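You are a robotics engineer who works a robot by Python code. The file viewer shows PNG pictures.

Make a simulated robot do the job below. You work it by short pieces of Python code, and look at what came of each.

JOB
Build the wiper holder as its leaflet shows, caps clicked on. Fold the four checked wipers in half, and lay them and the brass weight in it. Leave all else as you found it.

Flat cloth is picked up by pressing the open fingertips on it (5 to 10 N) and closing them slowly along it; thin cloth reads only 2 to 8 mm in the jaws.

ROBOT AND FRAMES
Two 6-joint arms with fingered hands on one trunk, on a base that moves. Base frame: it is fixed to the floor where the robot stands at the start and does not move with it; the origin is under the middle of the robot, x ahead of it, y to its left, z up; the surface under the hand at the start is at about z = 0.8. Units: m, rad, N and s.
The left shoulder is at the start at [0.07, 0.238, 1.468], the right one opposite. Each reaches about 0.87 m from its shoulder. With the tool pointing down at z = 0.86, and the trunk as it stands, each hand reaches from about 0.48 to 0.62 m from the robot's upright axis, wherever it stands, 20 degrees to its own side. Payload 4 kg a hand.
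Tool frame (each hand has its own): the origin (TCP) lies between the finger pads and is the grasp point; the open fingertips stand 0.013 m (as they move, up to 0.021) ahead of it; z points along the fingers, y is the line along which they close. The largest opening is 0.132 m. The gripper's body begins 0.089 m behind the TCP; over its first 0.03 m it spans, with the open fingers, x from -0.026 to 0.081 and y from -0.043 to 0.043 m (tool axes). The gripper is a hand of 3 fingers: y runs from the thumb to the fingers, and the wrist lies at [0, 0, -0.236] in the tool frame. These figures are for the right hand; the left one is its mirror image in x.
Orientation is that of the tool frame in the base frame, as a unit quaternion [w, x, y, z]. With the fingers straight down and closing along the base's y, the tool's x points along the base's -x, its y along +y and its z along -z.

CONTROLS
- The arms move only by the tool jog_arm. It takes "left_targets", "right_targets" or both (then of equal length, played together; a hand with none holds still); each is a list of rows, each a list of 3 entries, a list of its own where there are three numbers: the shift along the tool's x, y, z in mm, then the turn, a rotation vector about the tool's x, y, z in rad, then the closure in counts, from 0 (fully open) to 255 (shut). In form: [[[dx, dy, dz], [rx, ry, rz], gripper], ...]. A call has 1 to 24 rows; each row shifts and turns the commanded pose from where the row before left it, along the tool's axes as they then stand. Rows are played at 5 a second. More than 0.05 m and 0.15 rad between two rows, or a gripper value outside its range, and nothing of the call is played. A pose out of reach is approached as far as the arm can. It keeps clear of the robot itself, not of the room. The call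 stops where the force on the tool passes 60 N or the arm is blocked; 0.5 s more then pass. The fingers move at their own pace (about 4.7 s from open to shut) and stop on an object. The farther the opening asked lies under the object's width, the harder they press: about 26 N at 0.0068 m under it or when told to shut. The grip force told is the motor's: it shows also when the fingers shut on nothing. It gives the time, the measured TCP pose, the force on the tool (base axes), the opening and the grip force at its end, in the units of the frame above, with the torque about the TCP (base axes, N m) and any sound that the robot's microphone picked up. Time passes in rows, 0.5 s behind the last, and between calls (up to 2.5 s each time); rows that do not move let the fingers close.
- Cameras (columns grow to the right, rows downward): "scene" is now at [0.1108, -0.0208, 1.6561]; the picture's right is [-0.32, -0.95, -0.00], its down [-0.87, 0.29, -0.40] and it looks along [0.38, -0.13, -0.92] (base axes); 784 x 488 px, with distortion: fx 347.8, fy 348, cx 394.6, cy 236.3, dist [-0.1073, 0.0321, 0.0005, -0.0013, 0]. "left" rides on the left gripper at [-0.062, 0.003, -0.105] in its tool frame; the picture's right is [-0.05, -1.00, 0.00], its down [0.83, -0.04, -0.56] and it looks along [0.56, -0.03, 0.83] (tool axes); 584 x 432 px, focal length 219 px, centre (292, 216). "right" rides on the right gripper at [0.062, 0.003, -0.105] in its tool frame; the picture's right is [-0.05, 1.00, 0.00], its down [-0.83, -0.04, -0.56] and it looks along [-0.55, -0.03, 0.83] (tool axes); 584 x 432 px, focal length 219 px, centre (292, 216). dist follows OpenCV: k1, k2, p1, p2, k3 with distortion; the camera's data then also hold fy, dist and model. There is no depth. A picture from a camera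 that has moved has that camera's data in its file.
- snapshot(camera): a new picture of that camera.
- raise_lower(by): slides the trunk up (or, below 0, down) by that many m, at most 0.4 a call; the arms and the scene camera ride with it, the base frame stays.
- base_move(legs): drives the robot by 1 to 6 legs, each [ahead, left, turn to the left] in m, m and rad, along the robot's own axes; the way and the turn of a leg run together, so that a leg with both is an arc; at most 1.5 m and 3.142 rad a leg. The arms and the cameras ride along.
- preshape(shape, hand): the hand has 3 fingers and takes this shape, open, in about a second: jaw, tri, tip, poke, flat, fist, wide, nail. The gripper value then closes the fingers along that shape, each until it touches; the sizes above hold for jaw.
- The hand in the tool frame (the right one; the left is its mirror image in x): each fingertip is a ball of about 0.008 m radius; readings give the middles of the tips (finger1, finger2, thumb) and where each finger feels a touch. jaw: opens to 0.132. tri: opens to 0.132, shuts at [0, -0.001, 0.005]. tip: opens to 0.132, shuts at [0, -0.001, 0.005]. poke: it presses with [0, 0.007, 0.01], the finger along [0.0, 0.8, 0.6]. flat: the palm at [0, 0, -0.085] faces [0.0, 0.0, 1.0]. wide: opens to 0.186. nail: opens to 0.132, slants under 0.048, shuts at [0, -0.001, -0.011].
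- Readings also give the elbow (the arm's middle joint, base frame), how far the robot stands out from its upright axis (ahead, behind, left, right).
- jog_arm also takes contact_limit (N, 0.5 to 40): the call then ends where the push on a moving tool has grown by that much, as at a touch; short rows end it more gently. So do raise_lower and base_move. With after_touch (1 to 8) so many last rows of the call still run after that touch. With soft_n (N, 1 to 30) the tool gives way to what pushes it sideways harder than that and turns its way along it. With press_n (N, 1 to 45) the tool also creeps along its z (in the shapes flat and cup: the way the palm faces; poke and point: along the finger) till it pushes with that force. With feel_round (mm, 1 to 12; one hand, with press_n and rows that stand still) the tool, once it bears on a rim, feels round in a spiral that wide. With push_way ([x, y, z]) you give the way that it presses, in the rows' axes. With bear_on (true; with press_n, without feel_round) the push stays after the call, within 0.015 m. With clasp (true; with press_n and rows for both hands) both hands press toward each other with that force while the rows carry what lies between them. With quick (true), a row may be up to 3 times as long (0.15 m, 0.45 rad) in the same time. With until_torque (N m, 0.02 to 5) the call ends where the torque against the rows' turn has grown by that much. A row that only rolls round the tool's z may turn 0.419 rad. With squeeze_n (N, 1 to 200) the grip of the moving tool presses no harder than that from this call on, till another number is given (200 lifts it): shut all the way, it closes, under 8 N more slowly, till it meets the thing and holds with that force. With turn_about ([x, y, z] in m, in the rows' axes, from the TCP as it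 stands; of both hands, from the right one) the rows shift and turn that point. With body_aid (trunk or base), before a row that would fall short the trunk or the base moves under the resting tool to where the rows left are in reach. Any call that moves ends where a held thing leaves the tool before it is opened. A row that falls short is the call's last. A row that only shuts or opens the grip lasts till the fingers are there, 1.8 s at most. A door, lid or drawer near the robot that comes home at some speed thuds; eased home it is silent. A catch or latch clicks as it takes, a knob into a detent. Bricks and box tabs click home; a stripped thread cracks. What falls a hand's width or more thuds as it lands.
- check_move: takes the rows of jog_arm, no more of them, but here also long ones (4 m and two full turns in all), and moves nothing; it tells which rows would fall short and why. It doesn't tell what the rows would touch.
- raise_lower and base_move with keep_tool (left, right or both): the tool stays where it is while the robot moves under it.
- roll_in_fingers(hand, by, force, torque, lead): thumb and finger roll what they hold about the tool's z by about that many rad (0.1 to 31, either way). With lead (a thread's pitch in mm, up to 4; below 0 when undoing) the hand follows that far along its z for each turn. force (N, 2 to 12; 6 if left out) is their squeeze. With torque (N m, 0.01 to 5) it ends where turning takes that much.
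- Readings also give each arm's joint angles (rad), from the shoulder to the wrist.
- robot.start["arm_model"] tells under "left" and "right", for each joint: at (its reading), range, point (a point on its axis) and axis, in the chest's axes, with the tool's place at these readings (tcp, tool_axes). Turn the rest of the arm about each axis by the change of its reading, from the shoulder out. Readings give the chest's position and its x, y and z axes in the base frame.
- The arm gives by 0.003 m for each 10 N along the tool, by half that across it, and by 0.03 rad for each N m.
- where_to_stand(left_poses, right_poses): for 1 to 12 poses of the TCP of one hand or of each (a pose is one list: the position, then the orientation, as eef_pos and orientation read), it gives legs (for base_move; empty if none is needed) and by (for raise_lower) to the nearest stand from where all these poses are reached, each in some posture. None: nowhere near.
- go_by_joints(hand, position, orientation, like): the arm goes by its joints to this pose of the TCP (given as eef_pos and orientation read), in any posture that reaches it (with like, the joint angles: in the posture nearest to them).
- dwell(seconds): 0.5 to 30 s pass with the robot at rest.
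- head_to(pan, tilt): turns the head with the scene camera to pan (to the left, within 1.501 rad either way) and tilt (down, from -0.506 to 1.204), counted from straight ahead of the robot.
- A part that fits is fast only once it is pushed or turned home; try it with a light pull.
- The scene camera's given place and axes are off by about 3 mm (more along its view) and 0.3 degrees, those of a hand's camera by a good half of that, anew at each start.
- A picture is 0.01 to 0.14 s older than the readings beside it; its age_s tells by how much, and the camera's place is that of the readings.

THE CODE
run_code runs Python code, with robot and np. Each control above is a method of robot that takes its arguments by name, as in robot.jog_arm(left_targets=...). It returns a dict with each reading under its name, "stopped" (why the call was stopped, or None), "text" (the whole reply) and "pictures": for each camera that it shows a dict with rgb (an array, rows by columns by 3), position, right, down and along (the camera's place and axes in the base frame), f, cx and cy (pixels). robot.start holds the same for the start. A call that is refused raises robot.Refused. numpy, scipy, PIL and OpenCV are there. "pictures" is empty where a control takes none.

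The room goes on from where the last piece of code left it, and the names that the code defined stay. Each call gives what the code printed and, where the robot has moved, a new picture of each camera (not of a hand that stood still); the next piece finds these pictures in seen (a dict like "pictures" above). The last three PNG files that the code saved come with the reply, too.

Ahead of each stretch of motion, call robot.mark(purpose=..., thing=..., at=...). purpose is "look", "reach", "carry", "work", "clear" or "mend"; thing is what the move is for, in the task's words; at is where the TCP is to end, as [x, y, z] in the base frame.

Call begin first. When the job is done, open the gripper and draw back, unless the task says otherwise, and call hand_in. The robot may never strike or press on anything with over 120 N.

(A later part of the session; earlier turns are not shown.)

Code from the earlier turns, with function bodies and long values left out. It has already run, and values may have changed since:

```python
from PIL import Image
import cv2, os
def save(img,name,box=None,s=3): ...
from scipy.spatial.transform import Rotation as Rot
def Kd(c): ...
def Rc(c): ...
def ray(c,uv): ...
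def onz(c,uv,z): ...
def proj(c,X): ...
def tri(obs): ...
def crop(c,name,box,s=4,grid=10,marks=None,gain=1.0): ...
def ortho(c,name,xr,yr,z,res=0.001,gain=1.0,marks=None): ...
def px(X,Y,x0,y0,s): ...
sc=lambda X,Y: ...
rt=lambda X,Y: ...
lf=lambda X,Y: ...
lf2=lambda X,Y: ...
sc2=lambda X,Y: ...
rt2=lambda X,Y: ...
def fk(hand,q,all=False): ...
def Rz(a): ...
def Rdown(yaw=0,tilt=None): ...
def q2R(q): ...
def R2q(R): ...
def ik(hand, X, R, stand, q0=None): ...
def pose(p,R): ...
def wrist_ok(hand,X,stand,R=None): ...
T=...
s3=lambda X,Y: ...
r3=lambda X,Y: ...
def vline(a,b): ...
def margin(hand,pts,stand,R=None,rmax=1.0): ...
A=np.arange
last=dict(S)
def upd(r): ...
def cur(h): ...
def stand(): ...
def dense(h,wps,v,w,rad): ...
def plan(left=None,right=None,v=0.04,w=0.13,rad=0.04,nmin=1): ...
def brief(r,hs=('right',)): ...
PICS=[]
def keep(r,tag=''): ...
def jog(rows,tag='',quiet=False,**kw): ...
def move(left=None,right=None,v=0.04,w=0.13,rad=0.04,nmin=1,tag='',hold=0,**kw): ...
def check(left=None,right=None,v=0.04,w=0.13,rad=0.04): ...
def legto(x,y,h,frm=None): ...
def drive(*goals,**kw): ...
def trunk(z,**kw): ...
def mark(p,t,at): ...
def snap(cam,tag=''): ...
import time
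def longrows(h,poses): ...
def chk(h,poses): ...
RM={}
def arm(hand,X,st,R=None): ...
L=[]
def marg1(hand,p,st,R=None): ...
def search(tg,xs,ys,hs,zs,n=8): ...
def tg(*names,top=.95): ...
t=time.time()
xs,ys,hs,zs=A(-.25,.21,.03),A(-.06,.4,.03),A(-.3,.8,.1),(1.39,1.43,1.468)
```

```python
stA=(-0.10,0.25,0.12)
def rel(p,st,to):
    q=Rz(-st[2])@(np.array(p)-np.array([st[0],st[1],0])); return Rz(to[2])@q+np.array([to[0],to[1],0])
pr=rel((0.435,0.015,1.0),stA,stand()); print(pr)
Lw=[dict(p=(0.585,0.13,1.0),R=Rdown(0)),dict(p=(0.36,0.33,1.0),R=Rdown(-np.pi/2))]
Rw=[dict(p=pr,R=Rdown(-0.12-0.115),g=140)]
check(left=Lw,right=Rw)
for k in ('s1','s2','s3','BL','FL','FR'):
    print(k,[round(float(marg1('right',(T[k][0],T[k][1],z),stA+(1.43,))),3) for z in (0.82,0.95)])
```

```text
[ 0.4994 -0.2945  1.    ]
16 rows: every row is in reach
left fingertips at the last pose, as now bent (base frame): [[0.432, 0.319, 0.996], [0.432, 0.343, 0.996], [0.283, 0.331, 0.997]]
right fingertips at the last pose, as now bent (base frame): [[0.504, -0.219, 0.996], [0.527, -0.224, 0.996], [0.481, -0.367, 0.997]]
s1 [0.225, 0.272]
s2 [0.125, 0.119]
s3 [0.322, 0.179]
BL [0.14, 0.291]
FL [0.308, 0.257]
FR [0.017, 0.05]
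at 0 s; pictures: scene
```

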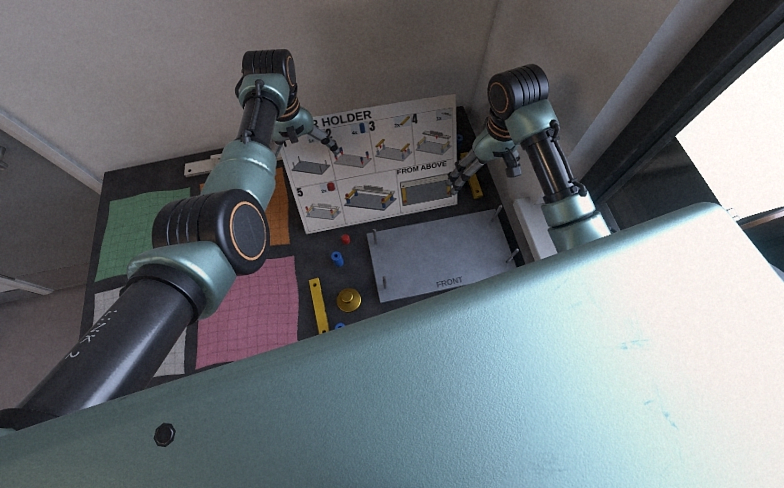

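```python
stA=(-0.085,0.235,0.10)
print({k:[round(float(marg1('right',(T[k][0],T[k][1],z),stA+(1.43,))),3) for z in (0.83,0.95)] for k in ('s1','s2','s3','BL','FL','FR')})
pr=rel((0.44,0.018,1.0),stA,stand())
Rw=[dict(p=pr,R=Rdown(-0.10-0.115),g=140)]
mark('reach','blue sleeve',(0.445,0.021,0.83))
r=move(left=Lw,right=Rw,tag='park')
print(r['text'])
```

```text
{'s1': [0.191, 0.208], 's2': [0.051, 0.005], 's3': [0.34, 0.16], 'BL': [0.208, 0.307], 'FL': [0.322, 0.265], 'FR': [0.105, 0.043]}
t 4.5 stopped: None
  left [0.3579 0.3317 1.0011] rpy [ 0.004  0.001 -1.571] F [0.1, -0.2, 0.1] T [0.03, 0.02, 0.0] open 0.132 grip 0.1
  right [ 0.496  -0.2642  1.0012] rpy [-0.006 -0.005 -0.21 ] F [-0.2, -0.1, -0.2] T [0.02, -0.04, 0.0] open 0.0585 grip 0.0
  | left joints allow a turn about the tool's z of: [3.142, -2.793]
  | right joints allow a turn about the tool's z of: [4.363, -1.571]
time_s: 4.5
left_eef_pos: [0.3579, 0.3317, 1.0011]
left_orientation: [0.001, 0.707, 0.707, 0.002]
left_wrist_force: [0.1, -0.2, 0.1]
left_wrist_torque: [0.03, 0.02, 0.0]
left_opening: 0.132
left_grasp_force: 0.1
left_shape: jaw
left_fingertips: [[-0.012, 0.0738, 0.0054], [0.0122, 0.0735, 0.0045], [0.0, -0.0752, 0.0038]]
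left_joint angles: [-0.183, 0.494, 0.0, 2.065, 0.499, -1.819, 0.232]
left_elbow: [0.048, 0.39, 1.185]
right_eef_pos: [0.496, -0.2642, 1.0012]
right_orientation: [0.002, 0.105, 0.995, -0.003]
right_wrist_force: [-0.2, -0.1, -0.2]
right_wrist_torque: [0.02, -0.04, 0.0]
right_opening: 0.0585
right_grasp_force: 0.0
right_shape: jaw
right_fingertips: [[0.0123, 0.0361, 0.0042], [-0.0117, 0.0371, 0.0045], [0.0, -0.0394, 0.0056]]
right_joint angles: [0.271, 0.077, 0.0, 1.621, 0.072, -1.887, -1.36]
right_elbow: [0.184, -0.262, 1.168]
left joints allow a turn about the tool's z of: [3.142, -2.793]
right joints allow a turn about the tool's z of: [4.363, -1.571]
trunk travel left (down, up): [-0.913, 0.027]
robot x, y, heading: [-0.0042, 0.0018, 0.002]
stands out: [0.53, 0.24, 0.46, 0.34]
chest position: [0.0026, 0.0005, 1.4674]
chest axes: [[1.0, 0.0, -0.0018], [0.0, 1.0, -0.0003], [0.0018, 0.0003, 1.0]]
head pan, tilt: [-0.328, 1.154]
at 4 s; pictures: scene, right, left
```

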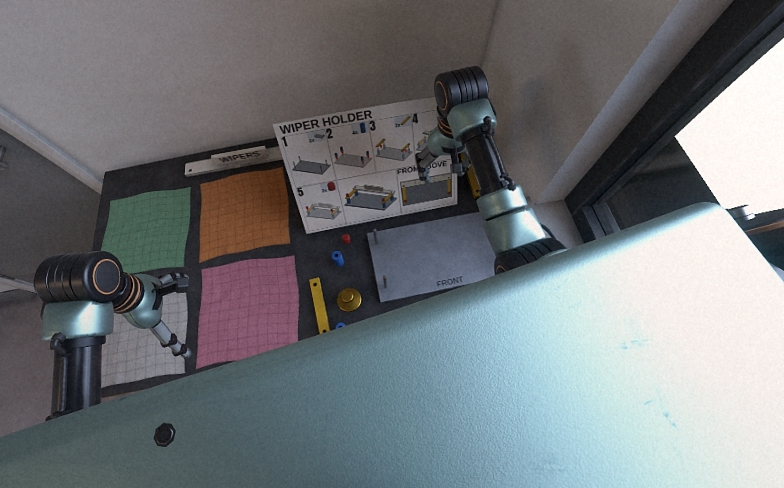

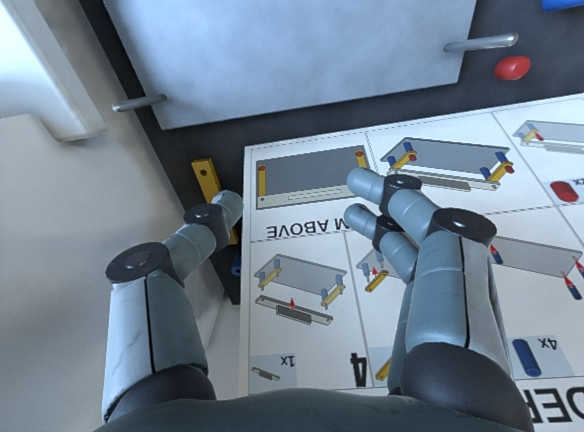

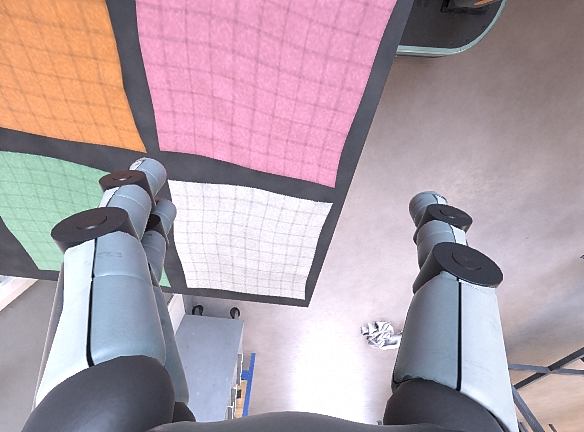

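```python
c=seen['left']; print({k:v for k,v in c.items() if k!='rgb'})
for nm,uv,z in [('litter',(380,345),0),('cart',(237,315),0),('cart2',(198,312),0),('base',(440,55),0.05),('base',(440,55),0.2),('base2',(500,15),0.05),('base2',(500,15),0.2),('chair',(512,368),0),('tablecorner',(308,305),0.8)]: print(nm,onz(c,uv,z))
ortho(seen['scene'],'a.png',(0.2,1.0),(-0.1,0.8),0.802,0.0007,1.4)
crop(seen['scene'],'b.png',(170,120,300,200),9,gain=1.4)
crop(seen['left'],'c.png',(360,0,584,120),4,gain=1.4)
```

```text
{'position': array([0.3615, 0.2704, 1.1055]), 'right': array([-0.9988, -0.0486, -0.0048]), 'down': array([-0.0431,  0.8298,  0.5565]), 'along': array([-0.0231,  0.556 , -0.8308]), 'f': 219.1, 'cx': 292.0, 'cy': 216.0, 'age_s': 0.113}
litter [-0.6225  2.5137  0.    ]
cart [0.7595 2.0737 0.    ]
cart2 [1.092  2.0477 0.    ]
base [-0.2041  0.1969  0.05  ]
base [-0.1237  0.2074  0.2   ]
base2 [-0.3692  0.0733  0.05  ]
base2 [-0.2654  0.1013  0.2   ]
chair [-2.2347  2.9328  0.    ]
tablecorner [0.3042 0.7195 0.8   ]
at 4 s; pictures: a.png, b.png, c.png
```

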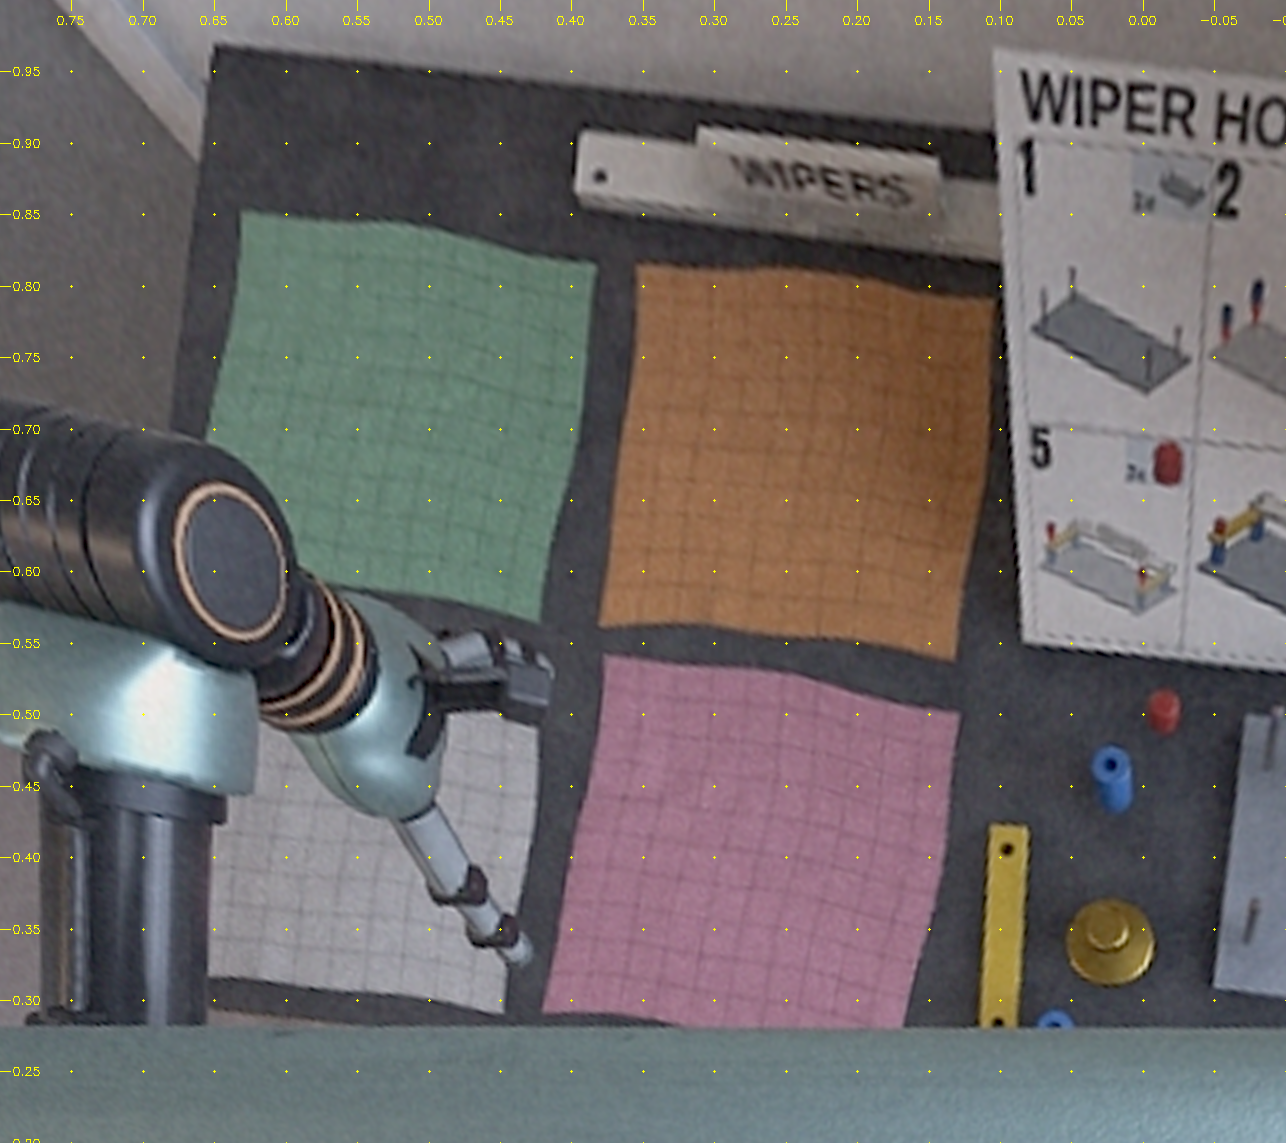

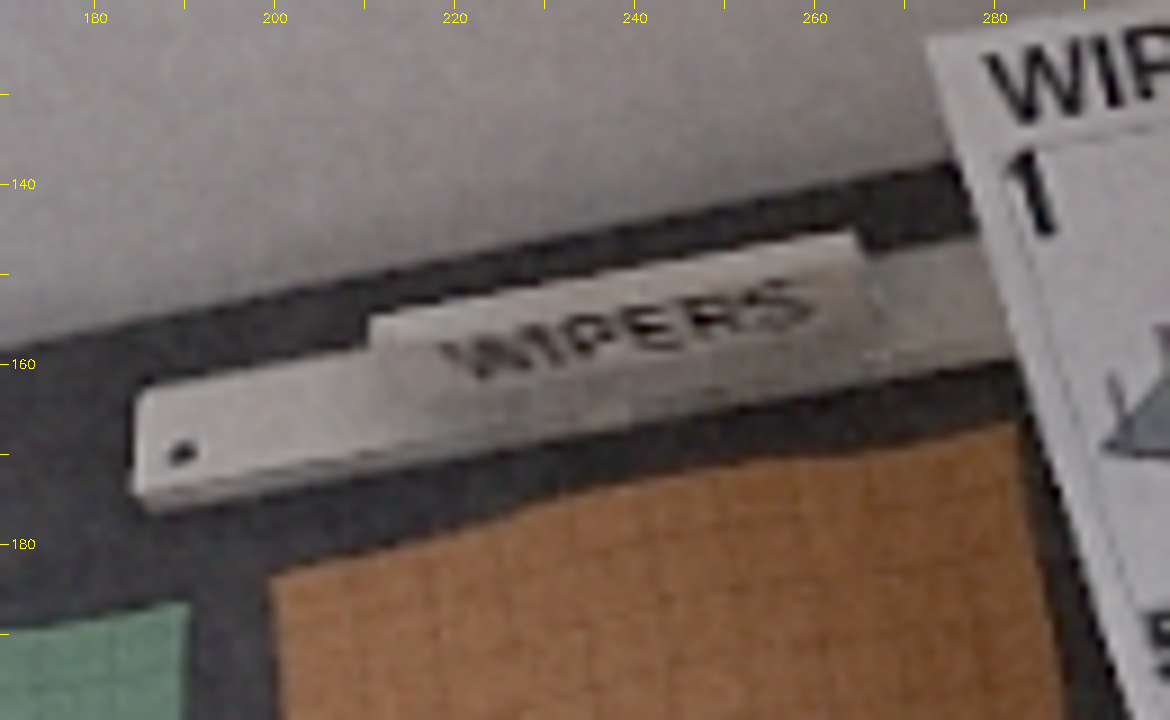

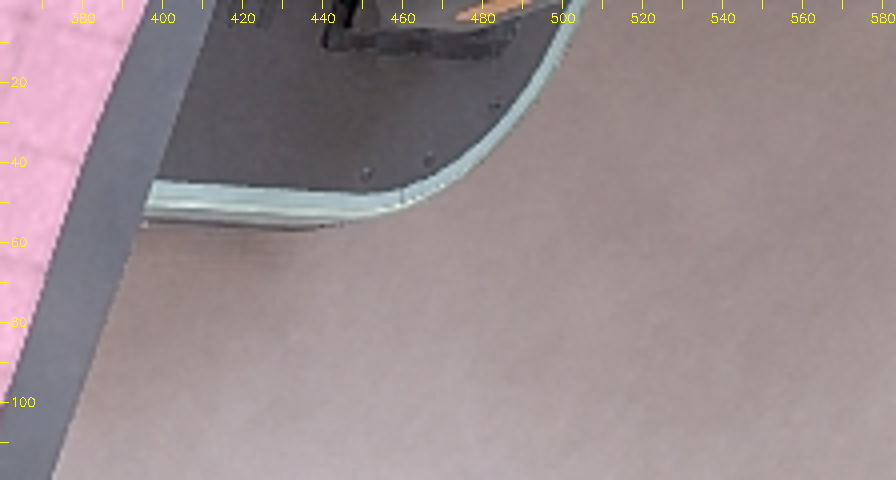

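```python
mark('reach','blue sleeve',(0.44,0.018,0.96))
r=drive(stA)
print(r['pictures'].keys())
r=trunk(1.43)
```

```text
t 6.9 stopped: None
  left [0.2445 0.5995 1.0004] rpy [-0.001 -0.001 -1.475] F [-0.1, -0.1, -0.3] T [0.01, -0.03, 0.02] open 0.132 grip 0.0
  right [0.4386 0.0196 1.0017] rpy [-0.006 -0.002 -0.122] F [-0.1, 0.2, -0.2] T [-0.03, -0.02, 0.0] open 0.0585 grip 0.0
stand (-0.0786, 0.2352, 0.099, 1.4674) [0.53, 0.26, 0.46, 0.34]
dict_keys([])
t 8.0 stopped: None
  left [0.2447 0.5985 0.9642] rpy [-0.003  0.    -1.475] F [0.1, -0.3, 0.0] T [0.05, 0.01, 0.01] open 0.132 grip 0.1
  right [0.439  0.0183 0.9646] rpy [-0.004 -0.002 -0.122] F [0.0, -0.1, -0.3] T [0.03, 0.0, 0.0] open 0.0585 grip 0.1
stand (-0.0785, 0.235, 0.099, 1.43)
at 8 s; pictures: scene, right, left
```

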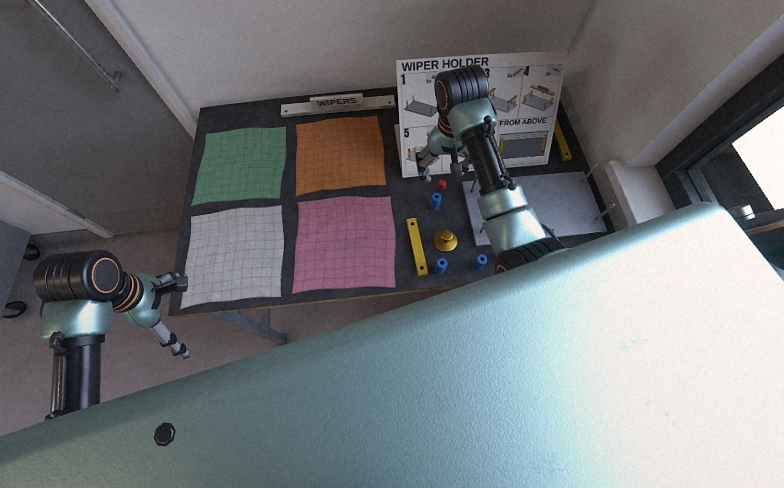

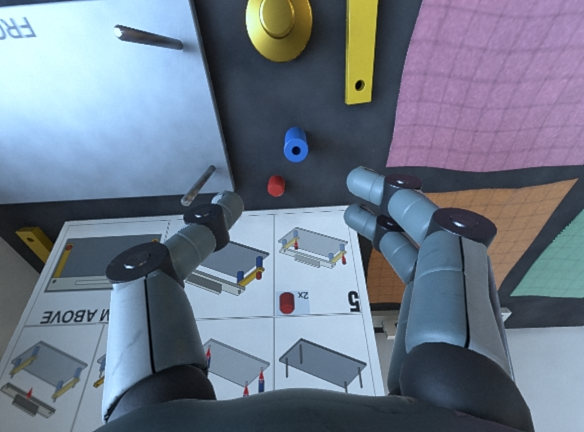

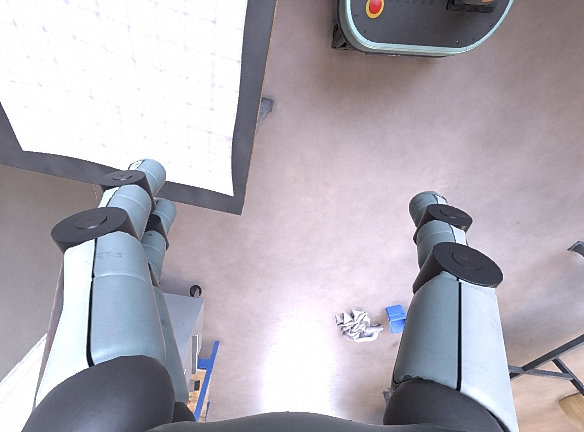

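```python
def grab(tag):
    out={}
    for k,c in seen.items():
        c=dict(c); c['cam']=k; c['tag']=tag; c['t']=last['time_s']
        if k!='scene': c['tcp']=cur(k); c['tips']=last[k+'_fingertips']
        PICS.append(c); out[k]=c
    return out
def gp(tag,cam='right'): return [c for c in PICS if c['tag']==tag and c['cam']==cam][-1]
grab('A0')
print([(c['tag'],c['cam']) for c in PICS])
c=gp('A0'); print(c['position'],c['tcp'][1].T@(c['position']-c['tcp'][0]))
crop(c,'a.png',(90,0,400,230),5,gain=1.3)
crop(gp('park'),'b.png',(90,0,584,200),3.2,gain=1.3)
crop(gp('A0','scene'),'c.png',(380,130,640,300),6,gain=1.4)
```

```text
[('start', 'scene'), ('start', 'right'), ('start', 'left'), ('A0', 'scene'), ('A0', 'right'), ('A0', 'left')]
[0.3786 0.0302 1.0692] [ 0.0612  0.0041 -0.1048]
Traceback (most recent call last):
  File "code18", line 14, in <module>
    crop(gp('park'),'b.png',(90,0,584,200),3.2,gain=1.3)
         ~~^^^^^^^^
  File "code18", line 9, in gp
    def gp(tag,cam='right'): return [c for c in PICS if c['tag']==tag and c['cam']==cam][-1]
                                    ~~~~~~~~~~~~~~~~~~~~~~~~~~~~~~~~~~~~~~~~~~~~~~~~~~~~^^^^
IndexError: list index out of range
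at 8 s; pictures: a.png
```

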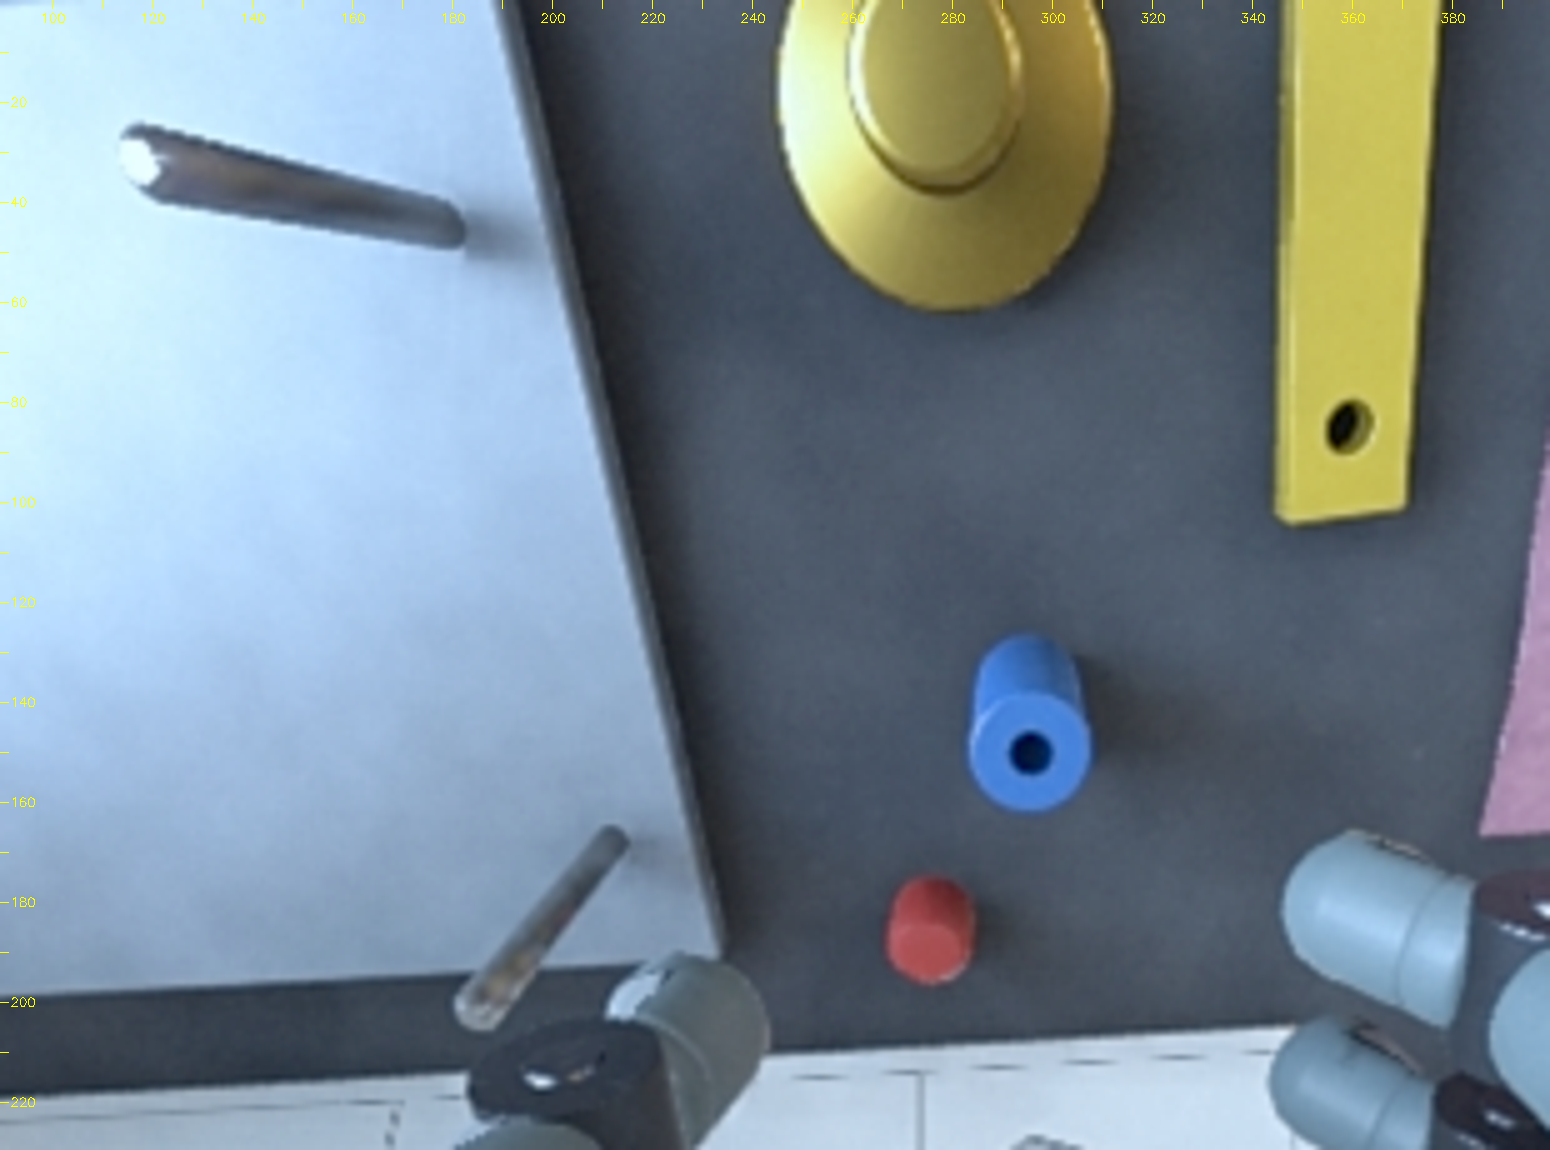

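```python
print(os.listdir('.'))
c=gp('A0')
ra=lambda X,Y:(c,px(X,Y,90,0,5))
print('s1',onz(*ra(1030,752),0.85),'bar hole',onz(*ra(1349,426),0.812),'cap',onz(*ra(930,948),0.822))
print('BLtip',onz(*ra(480,1005),0.897),'BLbase',onz(*ra(612,842),0.812),'FLtip',onz(*ra(148,161),0.897),'FLbase',onz(*ra(447,226),0.812))
print('s1 dia',np.linalg.norm(onz(*ra(969,752),.85)-onz(*ra(1092,752),.85)),'hole',np.linalg.norm(onz(*ra(1009,752),.85)-onz(*ra(1052,752),.85)))
print('bar w',np.linalg.norm(onz(*ra(1290,523),.812)-onz(*ra(1408,508),.812)),'hole',np.linalg.norm(onz(*ra(1326,426),.812)-onz(*ra(1373,426),.812)))
print('cap dia',np.linalg.norm(onz(*ra(886,935),.818)-onz(*ra(975,930),.818)))
print('pin dia',np.linalg.norm(onz(*ra(300,158),.868)-onz(*ra(292,222),.868)))
print('tips proj',proj(c,[c['tcp'][0]+c['tcp'][1]@np.array(t) for t in c['tips']]))
crop(c,'a.png',(180,140,420,260),6,gain=1.3,marks=proj(c,[c['tcp'][0]+c['tcp'][1]@np.array(t) for t in c['tips']]))
crop(gp('A0','scene'),'c.png',(380,130,640,300),6,gain=1.4)
```

```text
['now.json', '.link', '.new', 'a.png', '.mark', 'c.png', '.shown', 'printed.txt', 'pics', 'b.png']
s1 [0.4457 0.0213 0.85  ] bar hole [0.4037 0.094  0.812 ] cap [ 0.4985 -0.0129  0.822 ]
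BLtip [ 0.459  -0.0825  0.897 ] BLbase [ 0.4611 -0.0855  0.812 ] FLtip [ 0.3418 -0.07    0.897 ] FLbase [ 0.3419 -0.0704  0.812 ]
s1 dia 0.02465510817038461 hole 0.008619265339012167
bar w 0.024417365601586864 hole 0.009466933675437623
cap dia 0.022631725169007612
pin dia 0.008060396024028959
tips proj [[356.7927 175.6031]
 [353.9555 212.9344]
 [222.6501 201.1918]]
at 8 s; pictures: a.png, c.png
```

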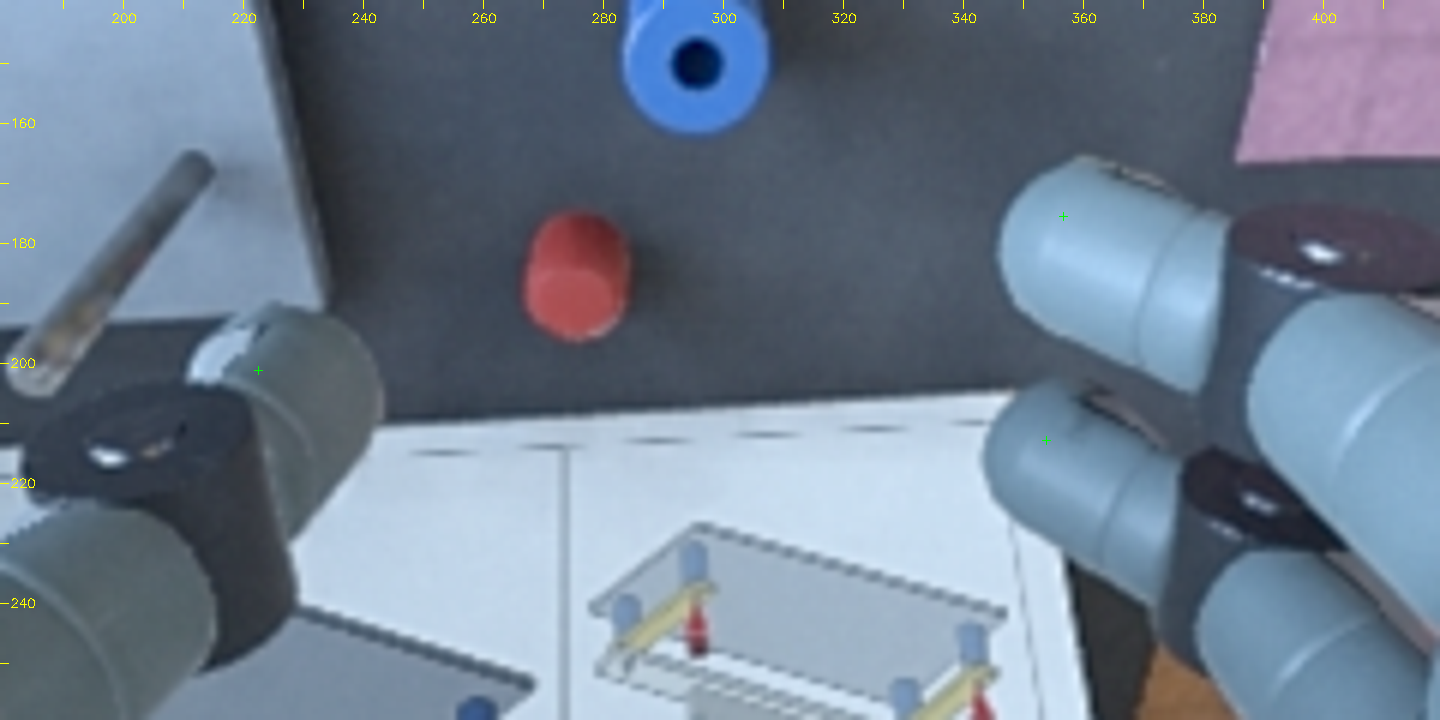

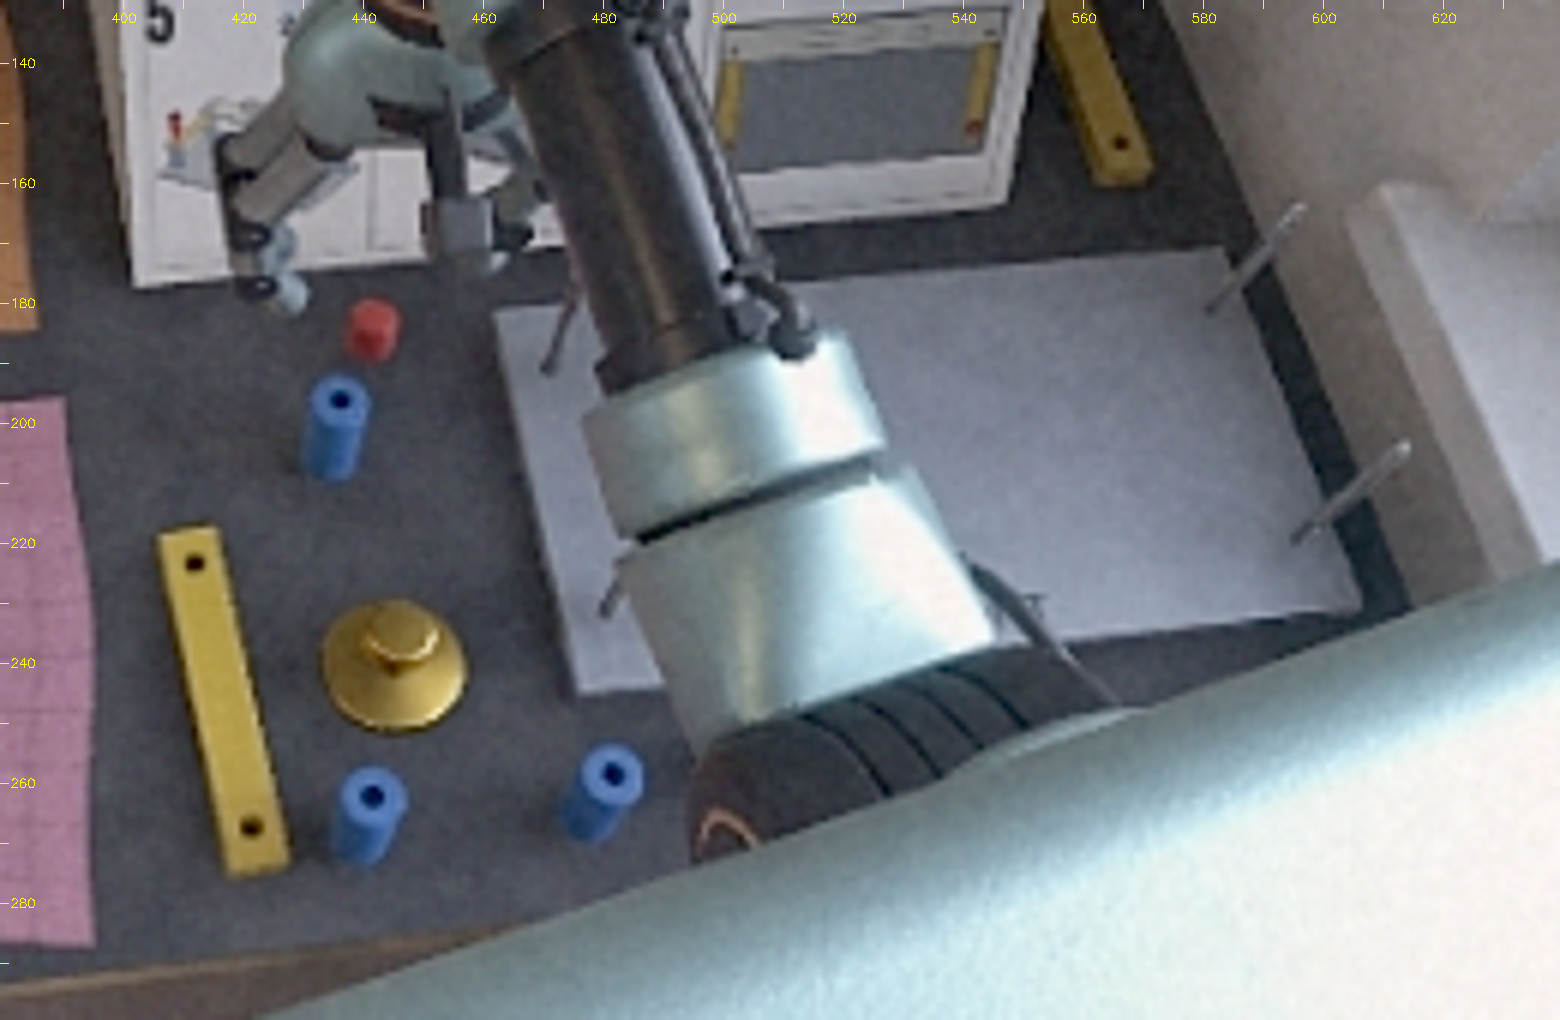

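```python
print(sorted(os.listdir('pics')))
fs=sorted(os.listdir('pics'))
im=Image.open('pics/'+fs[-1]); print(im.info)
```

```text
['000_left.json', '000_left.png', '000_right.json', '000_right.png', '000_scene.json', '000_scene.png', '001_left.json', '001_left.png', '001_right.json', '001_right.png', '001_scene.json', '001_scene.png', '012_left.json', '012_left.png', '012_right.json', '012_right.png', '012_scene.json', '012_scene.png', '014_left.json', '014_left.png', '014_right.json', '014_right.png', '014_scene.json', '014_scene.png', '020_left.json', '020_left.png', '020_right.json', '020_right.png', '020_scene.json', '020_scene.png', '407_left.json', '407_left.png', '407_right.json', '407_right.png', '407_scene.json', '407_scene.png', '409_left.json', '409_left.png', '409_right.json', '409_right.png', '409_scene.json', '409_scene.png', '411_left.json', '411_left.png', '411_right.json', '411_right.png', '411_scene.json', '411_scene.png', '414_left.json', '414_left.png', '414_right.json', '414_right.png', '414_scene.json', '414_scene.png']
{}
at 8 s; pictures: none, as the robot has not moved
```

```python
import json
def loadpic(n,cam,tag):
    d=json.load(open(f'pics/{n}_{cam}.json')); d={k:(np.array(v) if isinstance(v,list) else v) for k,v in d.items()}
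    d['rgb']=np.array(Image.open(f'pics/{n}_{cam}.png').convert('RGB')); d['cam']=cam; d['tag']=tag; return d
for n in ('409','411','414'): print(n,json.load(open(f'pics/{n}_right.json')))
for cam in ('right','left','scene'): PICS.append(loadpic('411',cam,'park'))
def patches(items,name,h=16,s=10,gain=1.3,cols=4):
    tiles=[]
    for it in items:
        c,uv=it[0],it[1]
        x0,y0=int(round(uv[0]))-h,int(round(uv[1]))-h
        im=Image.fromarray(np.clip(255*(c['rgb']/255.)**(1/gain),0,255).astype(np.uint8)).crop((x0,y0,x0+2*h,y0+2*h)).resize((2*h*s,2*h*s),Image.BICUBIC)
        im=np.array(im).copy()
        if len(it)>2 and it[2] is not None:
            for m in np.atleast_2d(it[2]): cv2.circle(im,(int((m[0]-x0+.5)*s),int((m[1]-y0+.5)*s)),1,(0,255,0),-1)
        cv2.drawMarker(im,(int((uv[0]-x0+.5)*s),int((uv[1]-y0+.5)*s)),(255,0,255),cv2.MARKER_CROSS,7,1)
        cv2.putText(im,'%s %s (%.1f,%.1f)'%(c['tag'],c['cam'][0],uv[0],uv[1]),(2,12),0,.45,(255,255,0),1)
        im[-1]=255;im[:,-1]=255;tiles.append(im)
    while len(tiles)%cols: tiles.append(np.zeros_like(tiles[0]))
    Image.fromarray(np.vstack([np.hstack(tiles[i:i+cols]) for i in range(0,len(tiles),cols)])).save(name)
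def circ(X,r,n=24): return np.array([np.array(X)+r*np.array([np.cos(a),np.sin(a),0]) for a in np.linspace(0,2*np.pi,n,endpoint=False)])
def inview(c,X,m=2):
    if (np.array(X)-c['position'])@np.array(c['along'])<0.02: return False
    u=proj(c,X); return m<u[0]<c['rgb'].shape[1]-m and m<u[1]<c['rgb'].shape[0]-m
PIN=dict(BL=(.4608,-.0855),BR=(.422,-.4035),FL=(.3415,-.0708),FR=(.3025,-.389))
it=[]
for k,p in PIN.items():
    for c in [gp('start'),gp('park'),gp('A0'),gp('start','left')]:
        X=(p[0],p[1],.897)
        if inview(c,X): it.append((c,proj(c,X),proj(c,circ(X,.004,12))))
patches(it,'a.png')
```

```text
409 {'position': [0.3839, -0.3292, 1.1319], 'right': [0.0544, 0.9986, 0.0027], 'down': [0.8308, -0.0467, 0.5546], 'along': [0.554, -0.0279, -0.8321], 'f': 219.1, 'cx': 292.0, 'cy': 216.0, 'age_s': 0.118}
411 {'position': [0.4369, -0.2467, 1.1057], 'right': [0.2614, 0.9652, -0.0041], 'down': [0.8006, -0.2144, 0.5595], 'along': [0.5393, -0.1496, -0.8287], 'f': 219.1, 'cx': 292.0, 'cy': 216.0, 'age_s': 0.109}
414 {'position': [0.3786, 0.0302, 1.0692], 'right': [0.1762, 0.9843, -0.0022], 'down': [0.817, -0.145, 0.5581], 'along': [0.549, -0.1002, -0.8298], 'f': 219.1, 'cx': 292.0, 'cy': 216.0, 'age_s': 0.102}
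at 8 s; pictures: a.png
```

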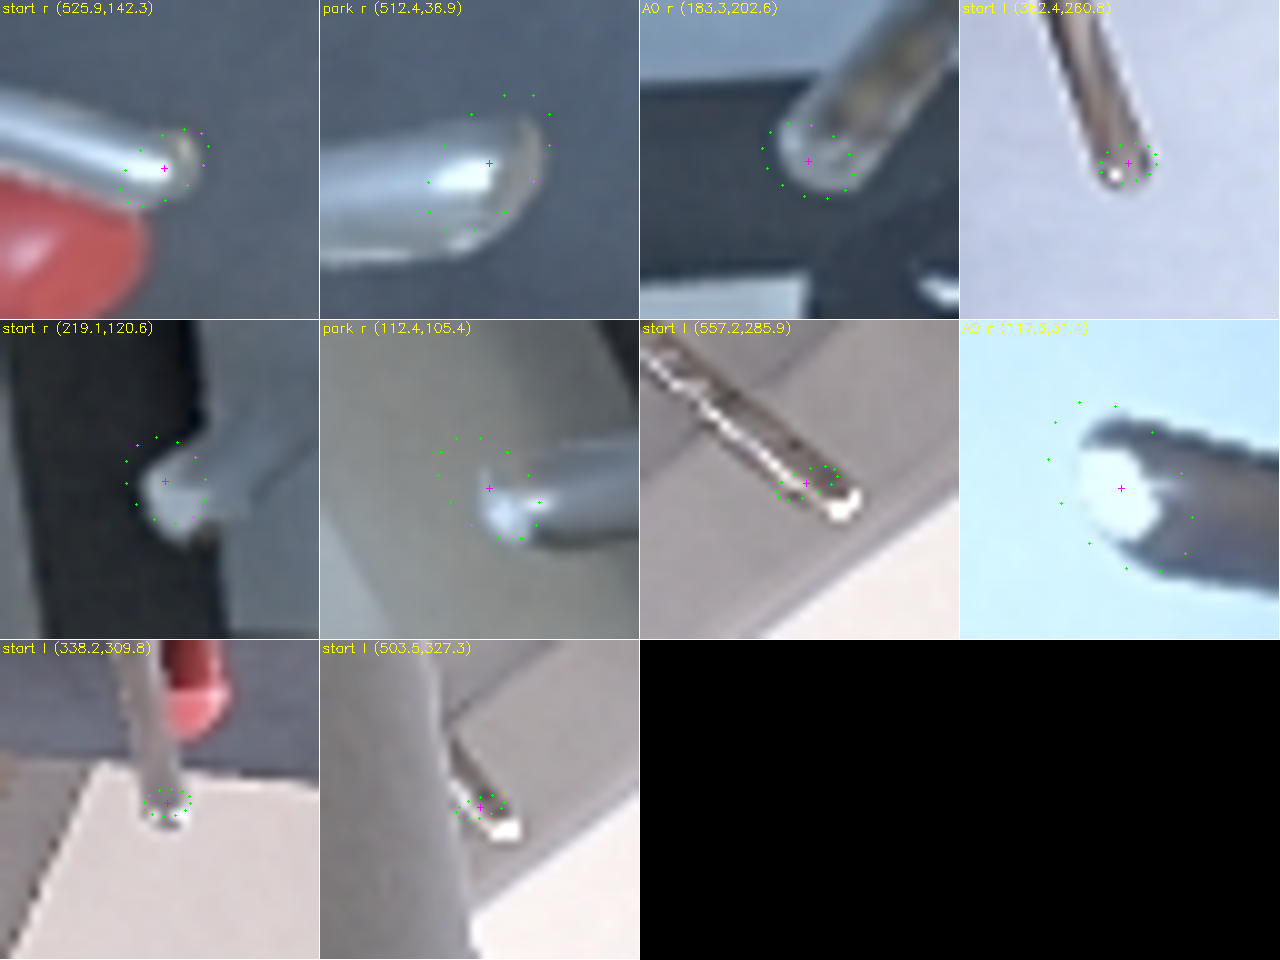

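```python
def toolpt(c,uv,ax,val):
    p,R=c['tcp']; o=R.T@(c['position']-p); d=R.T@ray(c,uv); return o+d*(val-o[ax])/d[ax]
c=gp('A0')
print('thumb pip',toolpt(c,(137,262),0,.010),'dip',toolpt(c,(204,213),0,.009),'f1 pip',toolpt(c,(465,225),0,.022),'dip',toolpt(c,(402,181),0,.021))
c=gp('start')
print('open: thumb pip',toolpt(c,(136,262),0,.010),'dip',toolpt(c,(148,219),0,.009),'f1 pip',toolpt(c,(474,228),0,.022),'dip',toolpt(c,(450,183),0,.021))
YAW=-0.12
mark('reach','blue sleeve',(0.4457,0.0213,0.833))
r=move(right=[dict(p=(0.4455,0.0200,0.878),R=Rdown(YAW),g=160)],v=0.03)
```

```text
thumb pip [ 0.01   -0.0512 -0.0517] dip [ 0.009  -0.0389 -0.0208] f1 pip [ 0.022   0.0509 -0.0548] dip [ 0.021   0.0468 -0.0228]
open: thumb pip [ 0.01   -0.0512 -0.052 ] dip [ 0.009  -0.0631 -0.0242] f1 pip [ 0.022   0.052  -0.0565] dip [ 0.021   0.0632 -0.027 ]
t 9.2 stopped: None
  right [0.4459 0.0204 0.877 ] rpy [-0.004 -0.002 -0.122] F [-0.1, -0.3, 0.1] T [0.05, -0.01, 0.0] open 0.0485 grip 0.0
  | right joints allow a turn about the tool's z of: [4.363, -1.571]
at 9 s; pictures: scene, right
```

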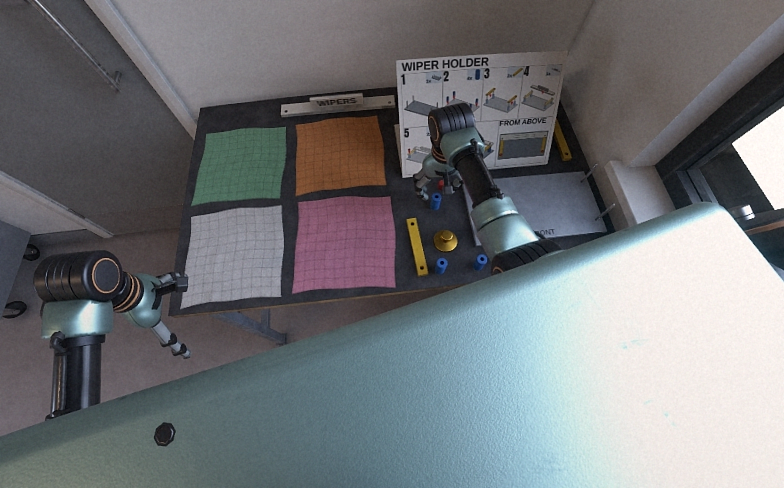

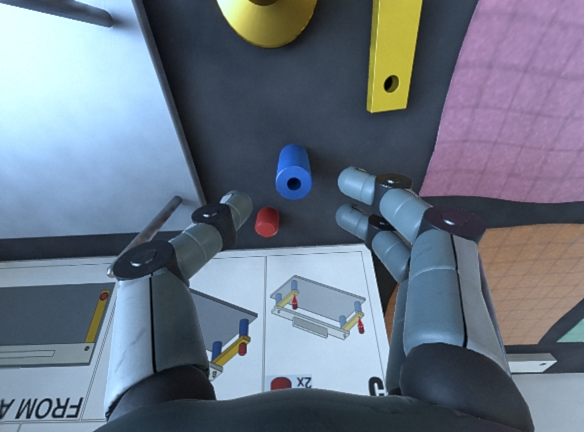

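```python
grab('A1')
CAL={'right':np.zeros(6),'left':np.zeros(6),'scene':np.zeros(6)}
def cal(c,k=None,extra=None):
    k=CAL[c['cam']] if k is None else k
    if extra is not None: k=k+extra
    raw=c.get('raw',c); R=Rc(raw); R2=R@Rot.from_rotvec(k[3:]).as_matrix()
    d=dict(c); d['raw']=raw; d['position']=np.array(raw['position'])+R@k[:3]; d['right'],d['down'],d['along']=R2.T; return d
def gray(c):
    raw=c.get('raw',c)
    if 'gray' not in raw: raw['gray']=cv2.cvtColor(raw['rgb'],cv2.COLOR_RGB2GRAY).astype(np.float32)
    return raw['gray']
def onplane(c,uv,p0,n):
    r=ray(c,uv);o=c['position']; return o+r*((p0-o)@n)/(r@n)
def sample(c,Pn):
    u=proj(c,Pn.reshape(-1,3)).reshape(Pn.shape[:-1]+(2,)).astype(np.float32)
    return cv2.remap(gray(c),u[...,0],u[...,1],cv2.INTER_CUBIC),u
def match(ca,cb,X,n,hs=7,sr=6):
    # returns pixel in cb of the point that ca sees at proj(X)
    e1=np.cross(n,[0,1,0.]);e1/=np.linalg.norm(e1);e2=np.cross(n,e1)
    res=max(np.linalg.norm(X-c['position'])/c['f'] for c in (ca,cb))*0.8
    def gridp(h):
        a=np.arange(-h,h+1)*res; return X+a[:,None,None]*e1+a[None,:,None]*e2
    A_,ua=sample(ca,gridp(hs)); B_,ub=sample(cb,gridp(hs+sr))
    for c,u in((ca,ua),(cb,ub)):
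        if u.min()<1 or u[...,0].max()>c['rgb'].shape[1]-2 or u[...,1].max()>c['rgb'].shape[0]-2: return None
    A_=cv2.GaussianBlur(A_,(0,0),.7);B_=cv2.GaussianBlur(B_,(0,0),.7)
    m=cv2.matchTemplate(B_,A_,cv2.TM_CCOEFF_NORMED); i,j=np.unravel_index(m.argmax(),m.shape)
    if m[i,j]<0.9 or i in(0,2*sr) or j in(0,2*sr): return None
    H=np.array([[m[i+1,j]+m[i-1,j]-2*m[i,j],(m[i+1,j+1]+m[i-1,j-1]-m[i+1,j-1]-m[i-1,j+1])/4],[0,m[i,j+1]+m[i,j-1]-2*m[i,j]]]);H[1,0]=H[0,1]
    if np.linalg.eigvalsh(H).max()>-0.02: return None
    d=-np.linalg.solve(H,[(m[i+1,j]-m[i-1,j])/2,(m[i,j+1]-m[i,j-1])/2])
    if np.abs(d).max()>1: return None
    return proj(cb,X+((i-sr+d[0])*e1+(j-sr+d[1])*e2)*res)
LP0=np.array([.5495,.0836,.8055]); lu=np.array([.501,-.3344,.8055])-LP0; lu/=np.linalg.norm(lu); lh=np.cross([0,0,1.],lu)
lv=lh*np.cos(np.radians(60))+np.array([0,0,1.])*np.sin(np.radians(60)); LN=np.cross(lu,lv); LP0=LP0+np.array([0,0,.002])
print(lu,lv,LN,[(np.array(p)-LP0)@LN for p in [(.6355,-.3405,1.0415),(.5819,-.2349,.9316),(.6071,-.0342,.9258)]])
UP=np.array([0,0,1.])
def handmask(c):
    m=np.ones(c['rgb'].shape[:2],np.uint8)
    if c['cam']=='scene': return m
    a=np.array([[95,432],[100,240],[130,190],[240,180],[262,215],[225,260],[225,385],[380,385],[385,280],[320,230],[320,155],[470,155],[520,230],[545,432]])
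    if c['cam']=='left': a=np.array([584,0])+a*np.array([-1,1])
    cv2.fillPoly(m,[a.astype(np.int32)],0); return m
def autotracks(cs):
    tr=[]
    for i,ca in enumerate(cs):
        ca=cal(ca)
        pts=cv2.goodFeaturesToTrack(gray(ca),150,0.01,9,mask=handmask(ca))
        for uv in pts[:,0]:
            X=onplane(ca,uv,LP0,LN); a,b=(X-LP0)@lu,(X-LP0)@lv; n=LN
            if not(0.005<a<0.415 and 0.005<b<0.28 and (X-ca['position'])@ca['along']>0):
                X=onz(ca,uv,0.802); n=UP
                if not(0.12<X[1]<0.7 and 0.25<X[0]<0.85): continue
            ob=[(i,np.array(uv,float))]
            for j,cb in enumerate(cs):
                if j==i: continue
                cb=cal(cb)
                if not inview(cb,X,8): continue
                u=proj(cb,X)
                if not handmask(cb)[int(u[1]),int(u[0])]: continue
                if abs((X-cb['position'])@n)/np.linalg.norm(X-cb['position'])<0.35: continue
                m=match(ca,cb,X,n)
                if m is not None: ob.append((j,m))
            if len(ob)>1: tr.append((X,ob))
    return tr
cs=[gp(t) for t in('start','park','A0','A1')]
tr=autotracks(cs); print(len(tr),np.bincount([len(o) for _,o in tr]))
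from collections import Counter
print(Counter(tuple(sorted(i for i,_ in o)) for _,o in tr))
c=gp('A1')
crop(c,'a.png',(90,0,450,290),4.4,gain=1.3)
```

```text
[-0.1153 -0.9933  0.    ] [ 0.4967 -0.0576  0.866 ] [-0.8603  0.0998  0.5   ] [np.float64(0.0006869559753197688), np.float64(0.0023869528353881522), np.float64(-0.002158746202232249)]
184 [ 0  0 88 69 27]
Counter({(0, 1, 2): 39, (0, 1): 31, (0, 1, 2, 3): 27, (0, 2): 24, (1, 2): 17, (1, 2, 3): 16, (0, 2, 3): 14, (2, 3): 13, (1, 3): 2, (0, 3): 1})
at 9 s; pictures: a.png
```

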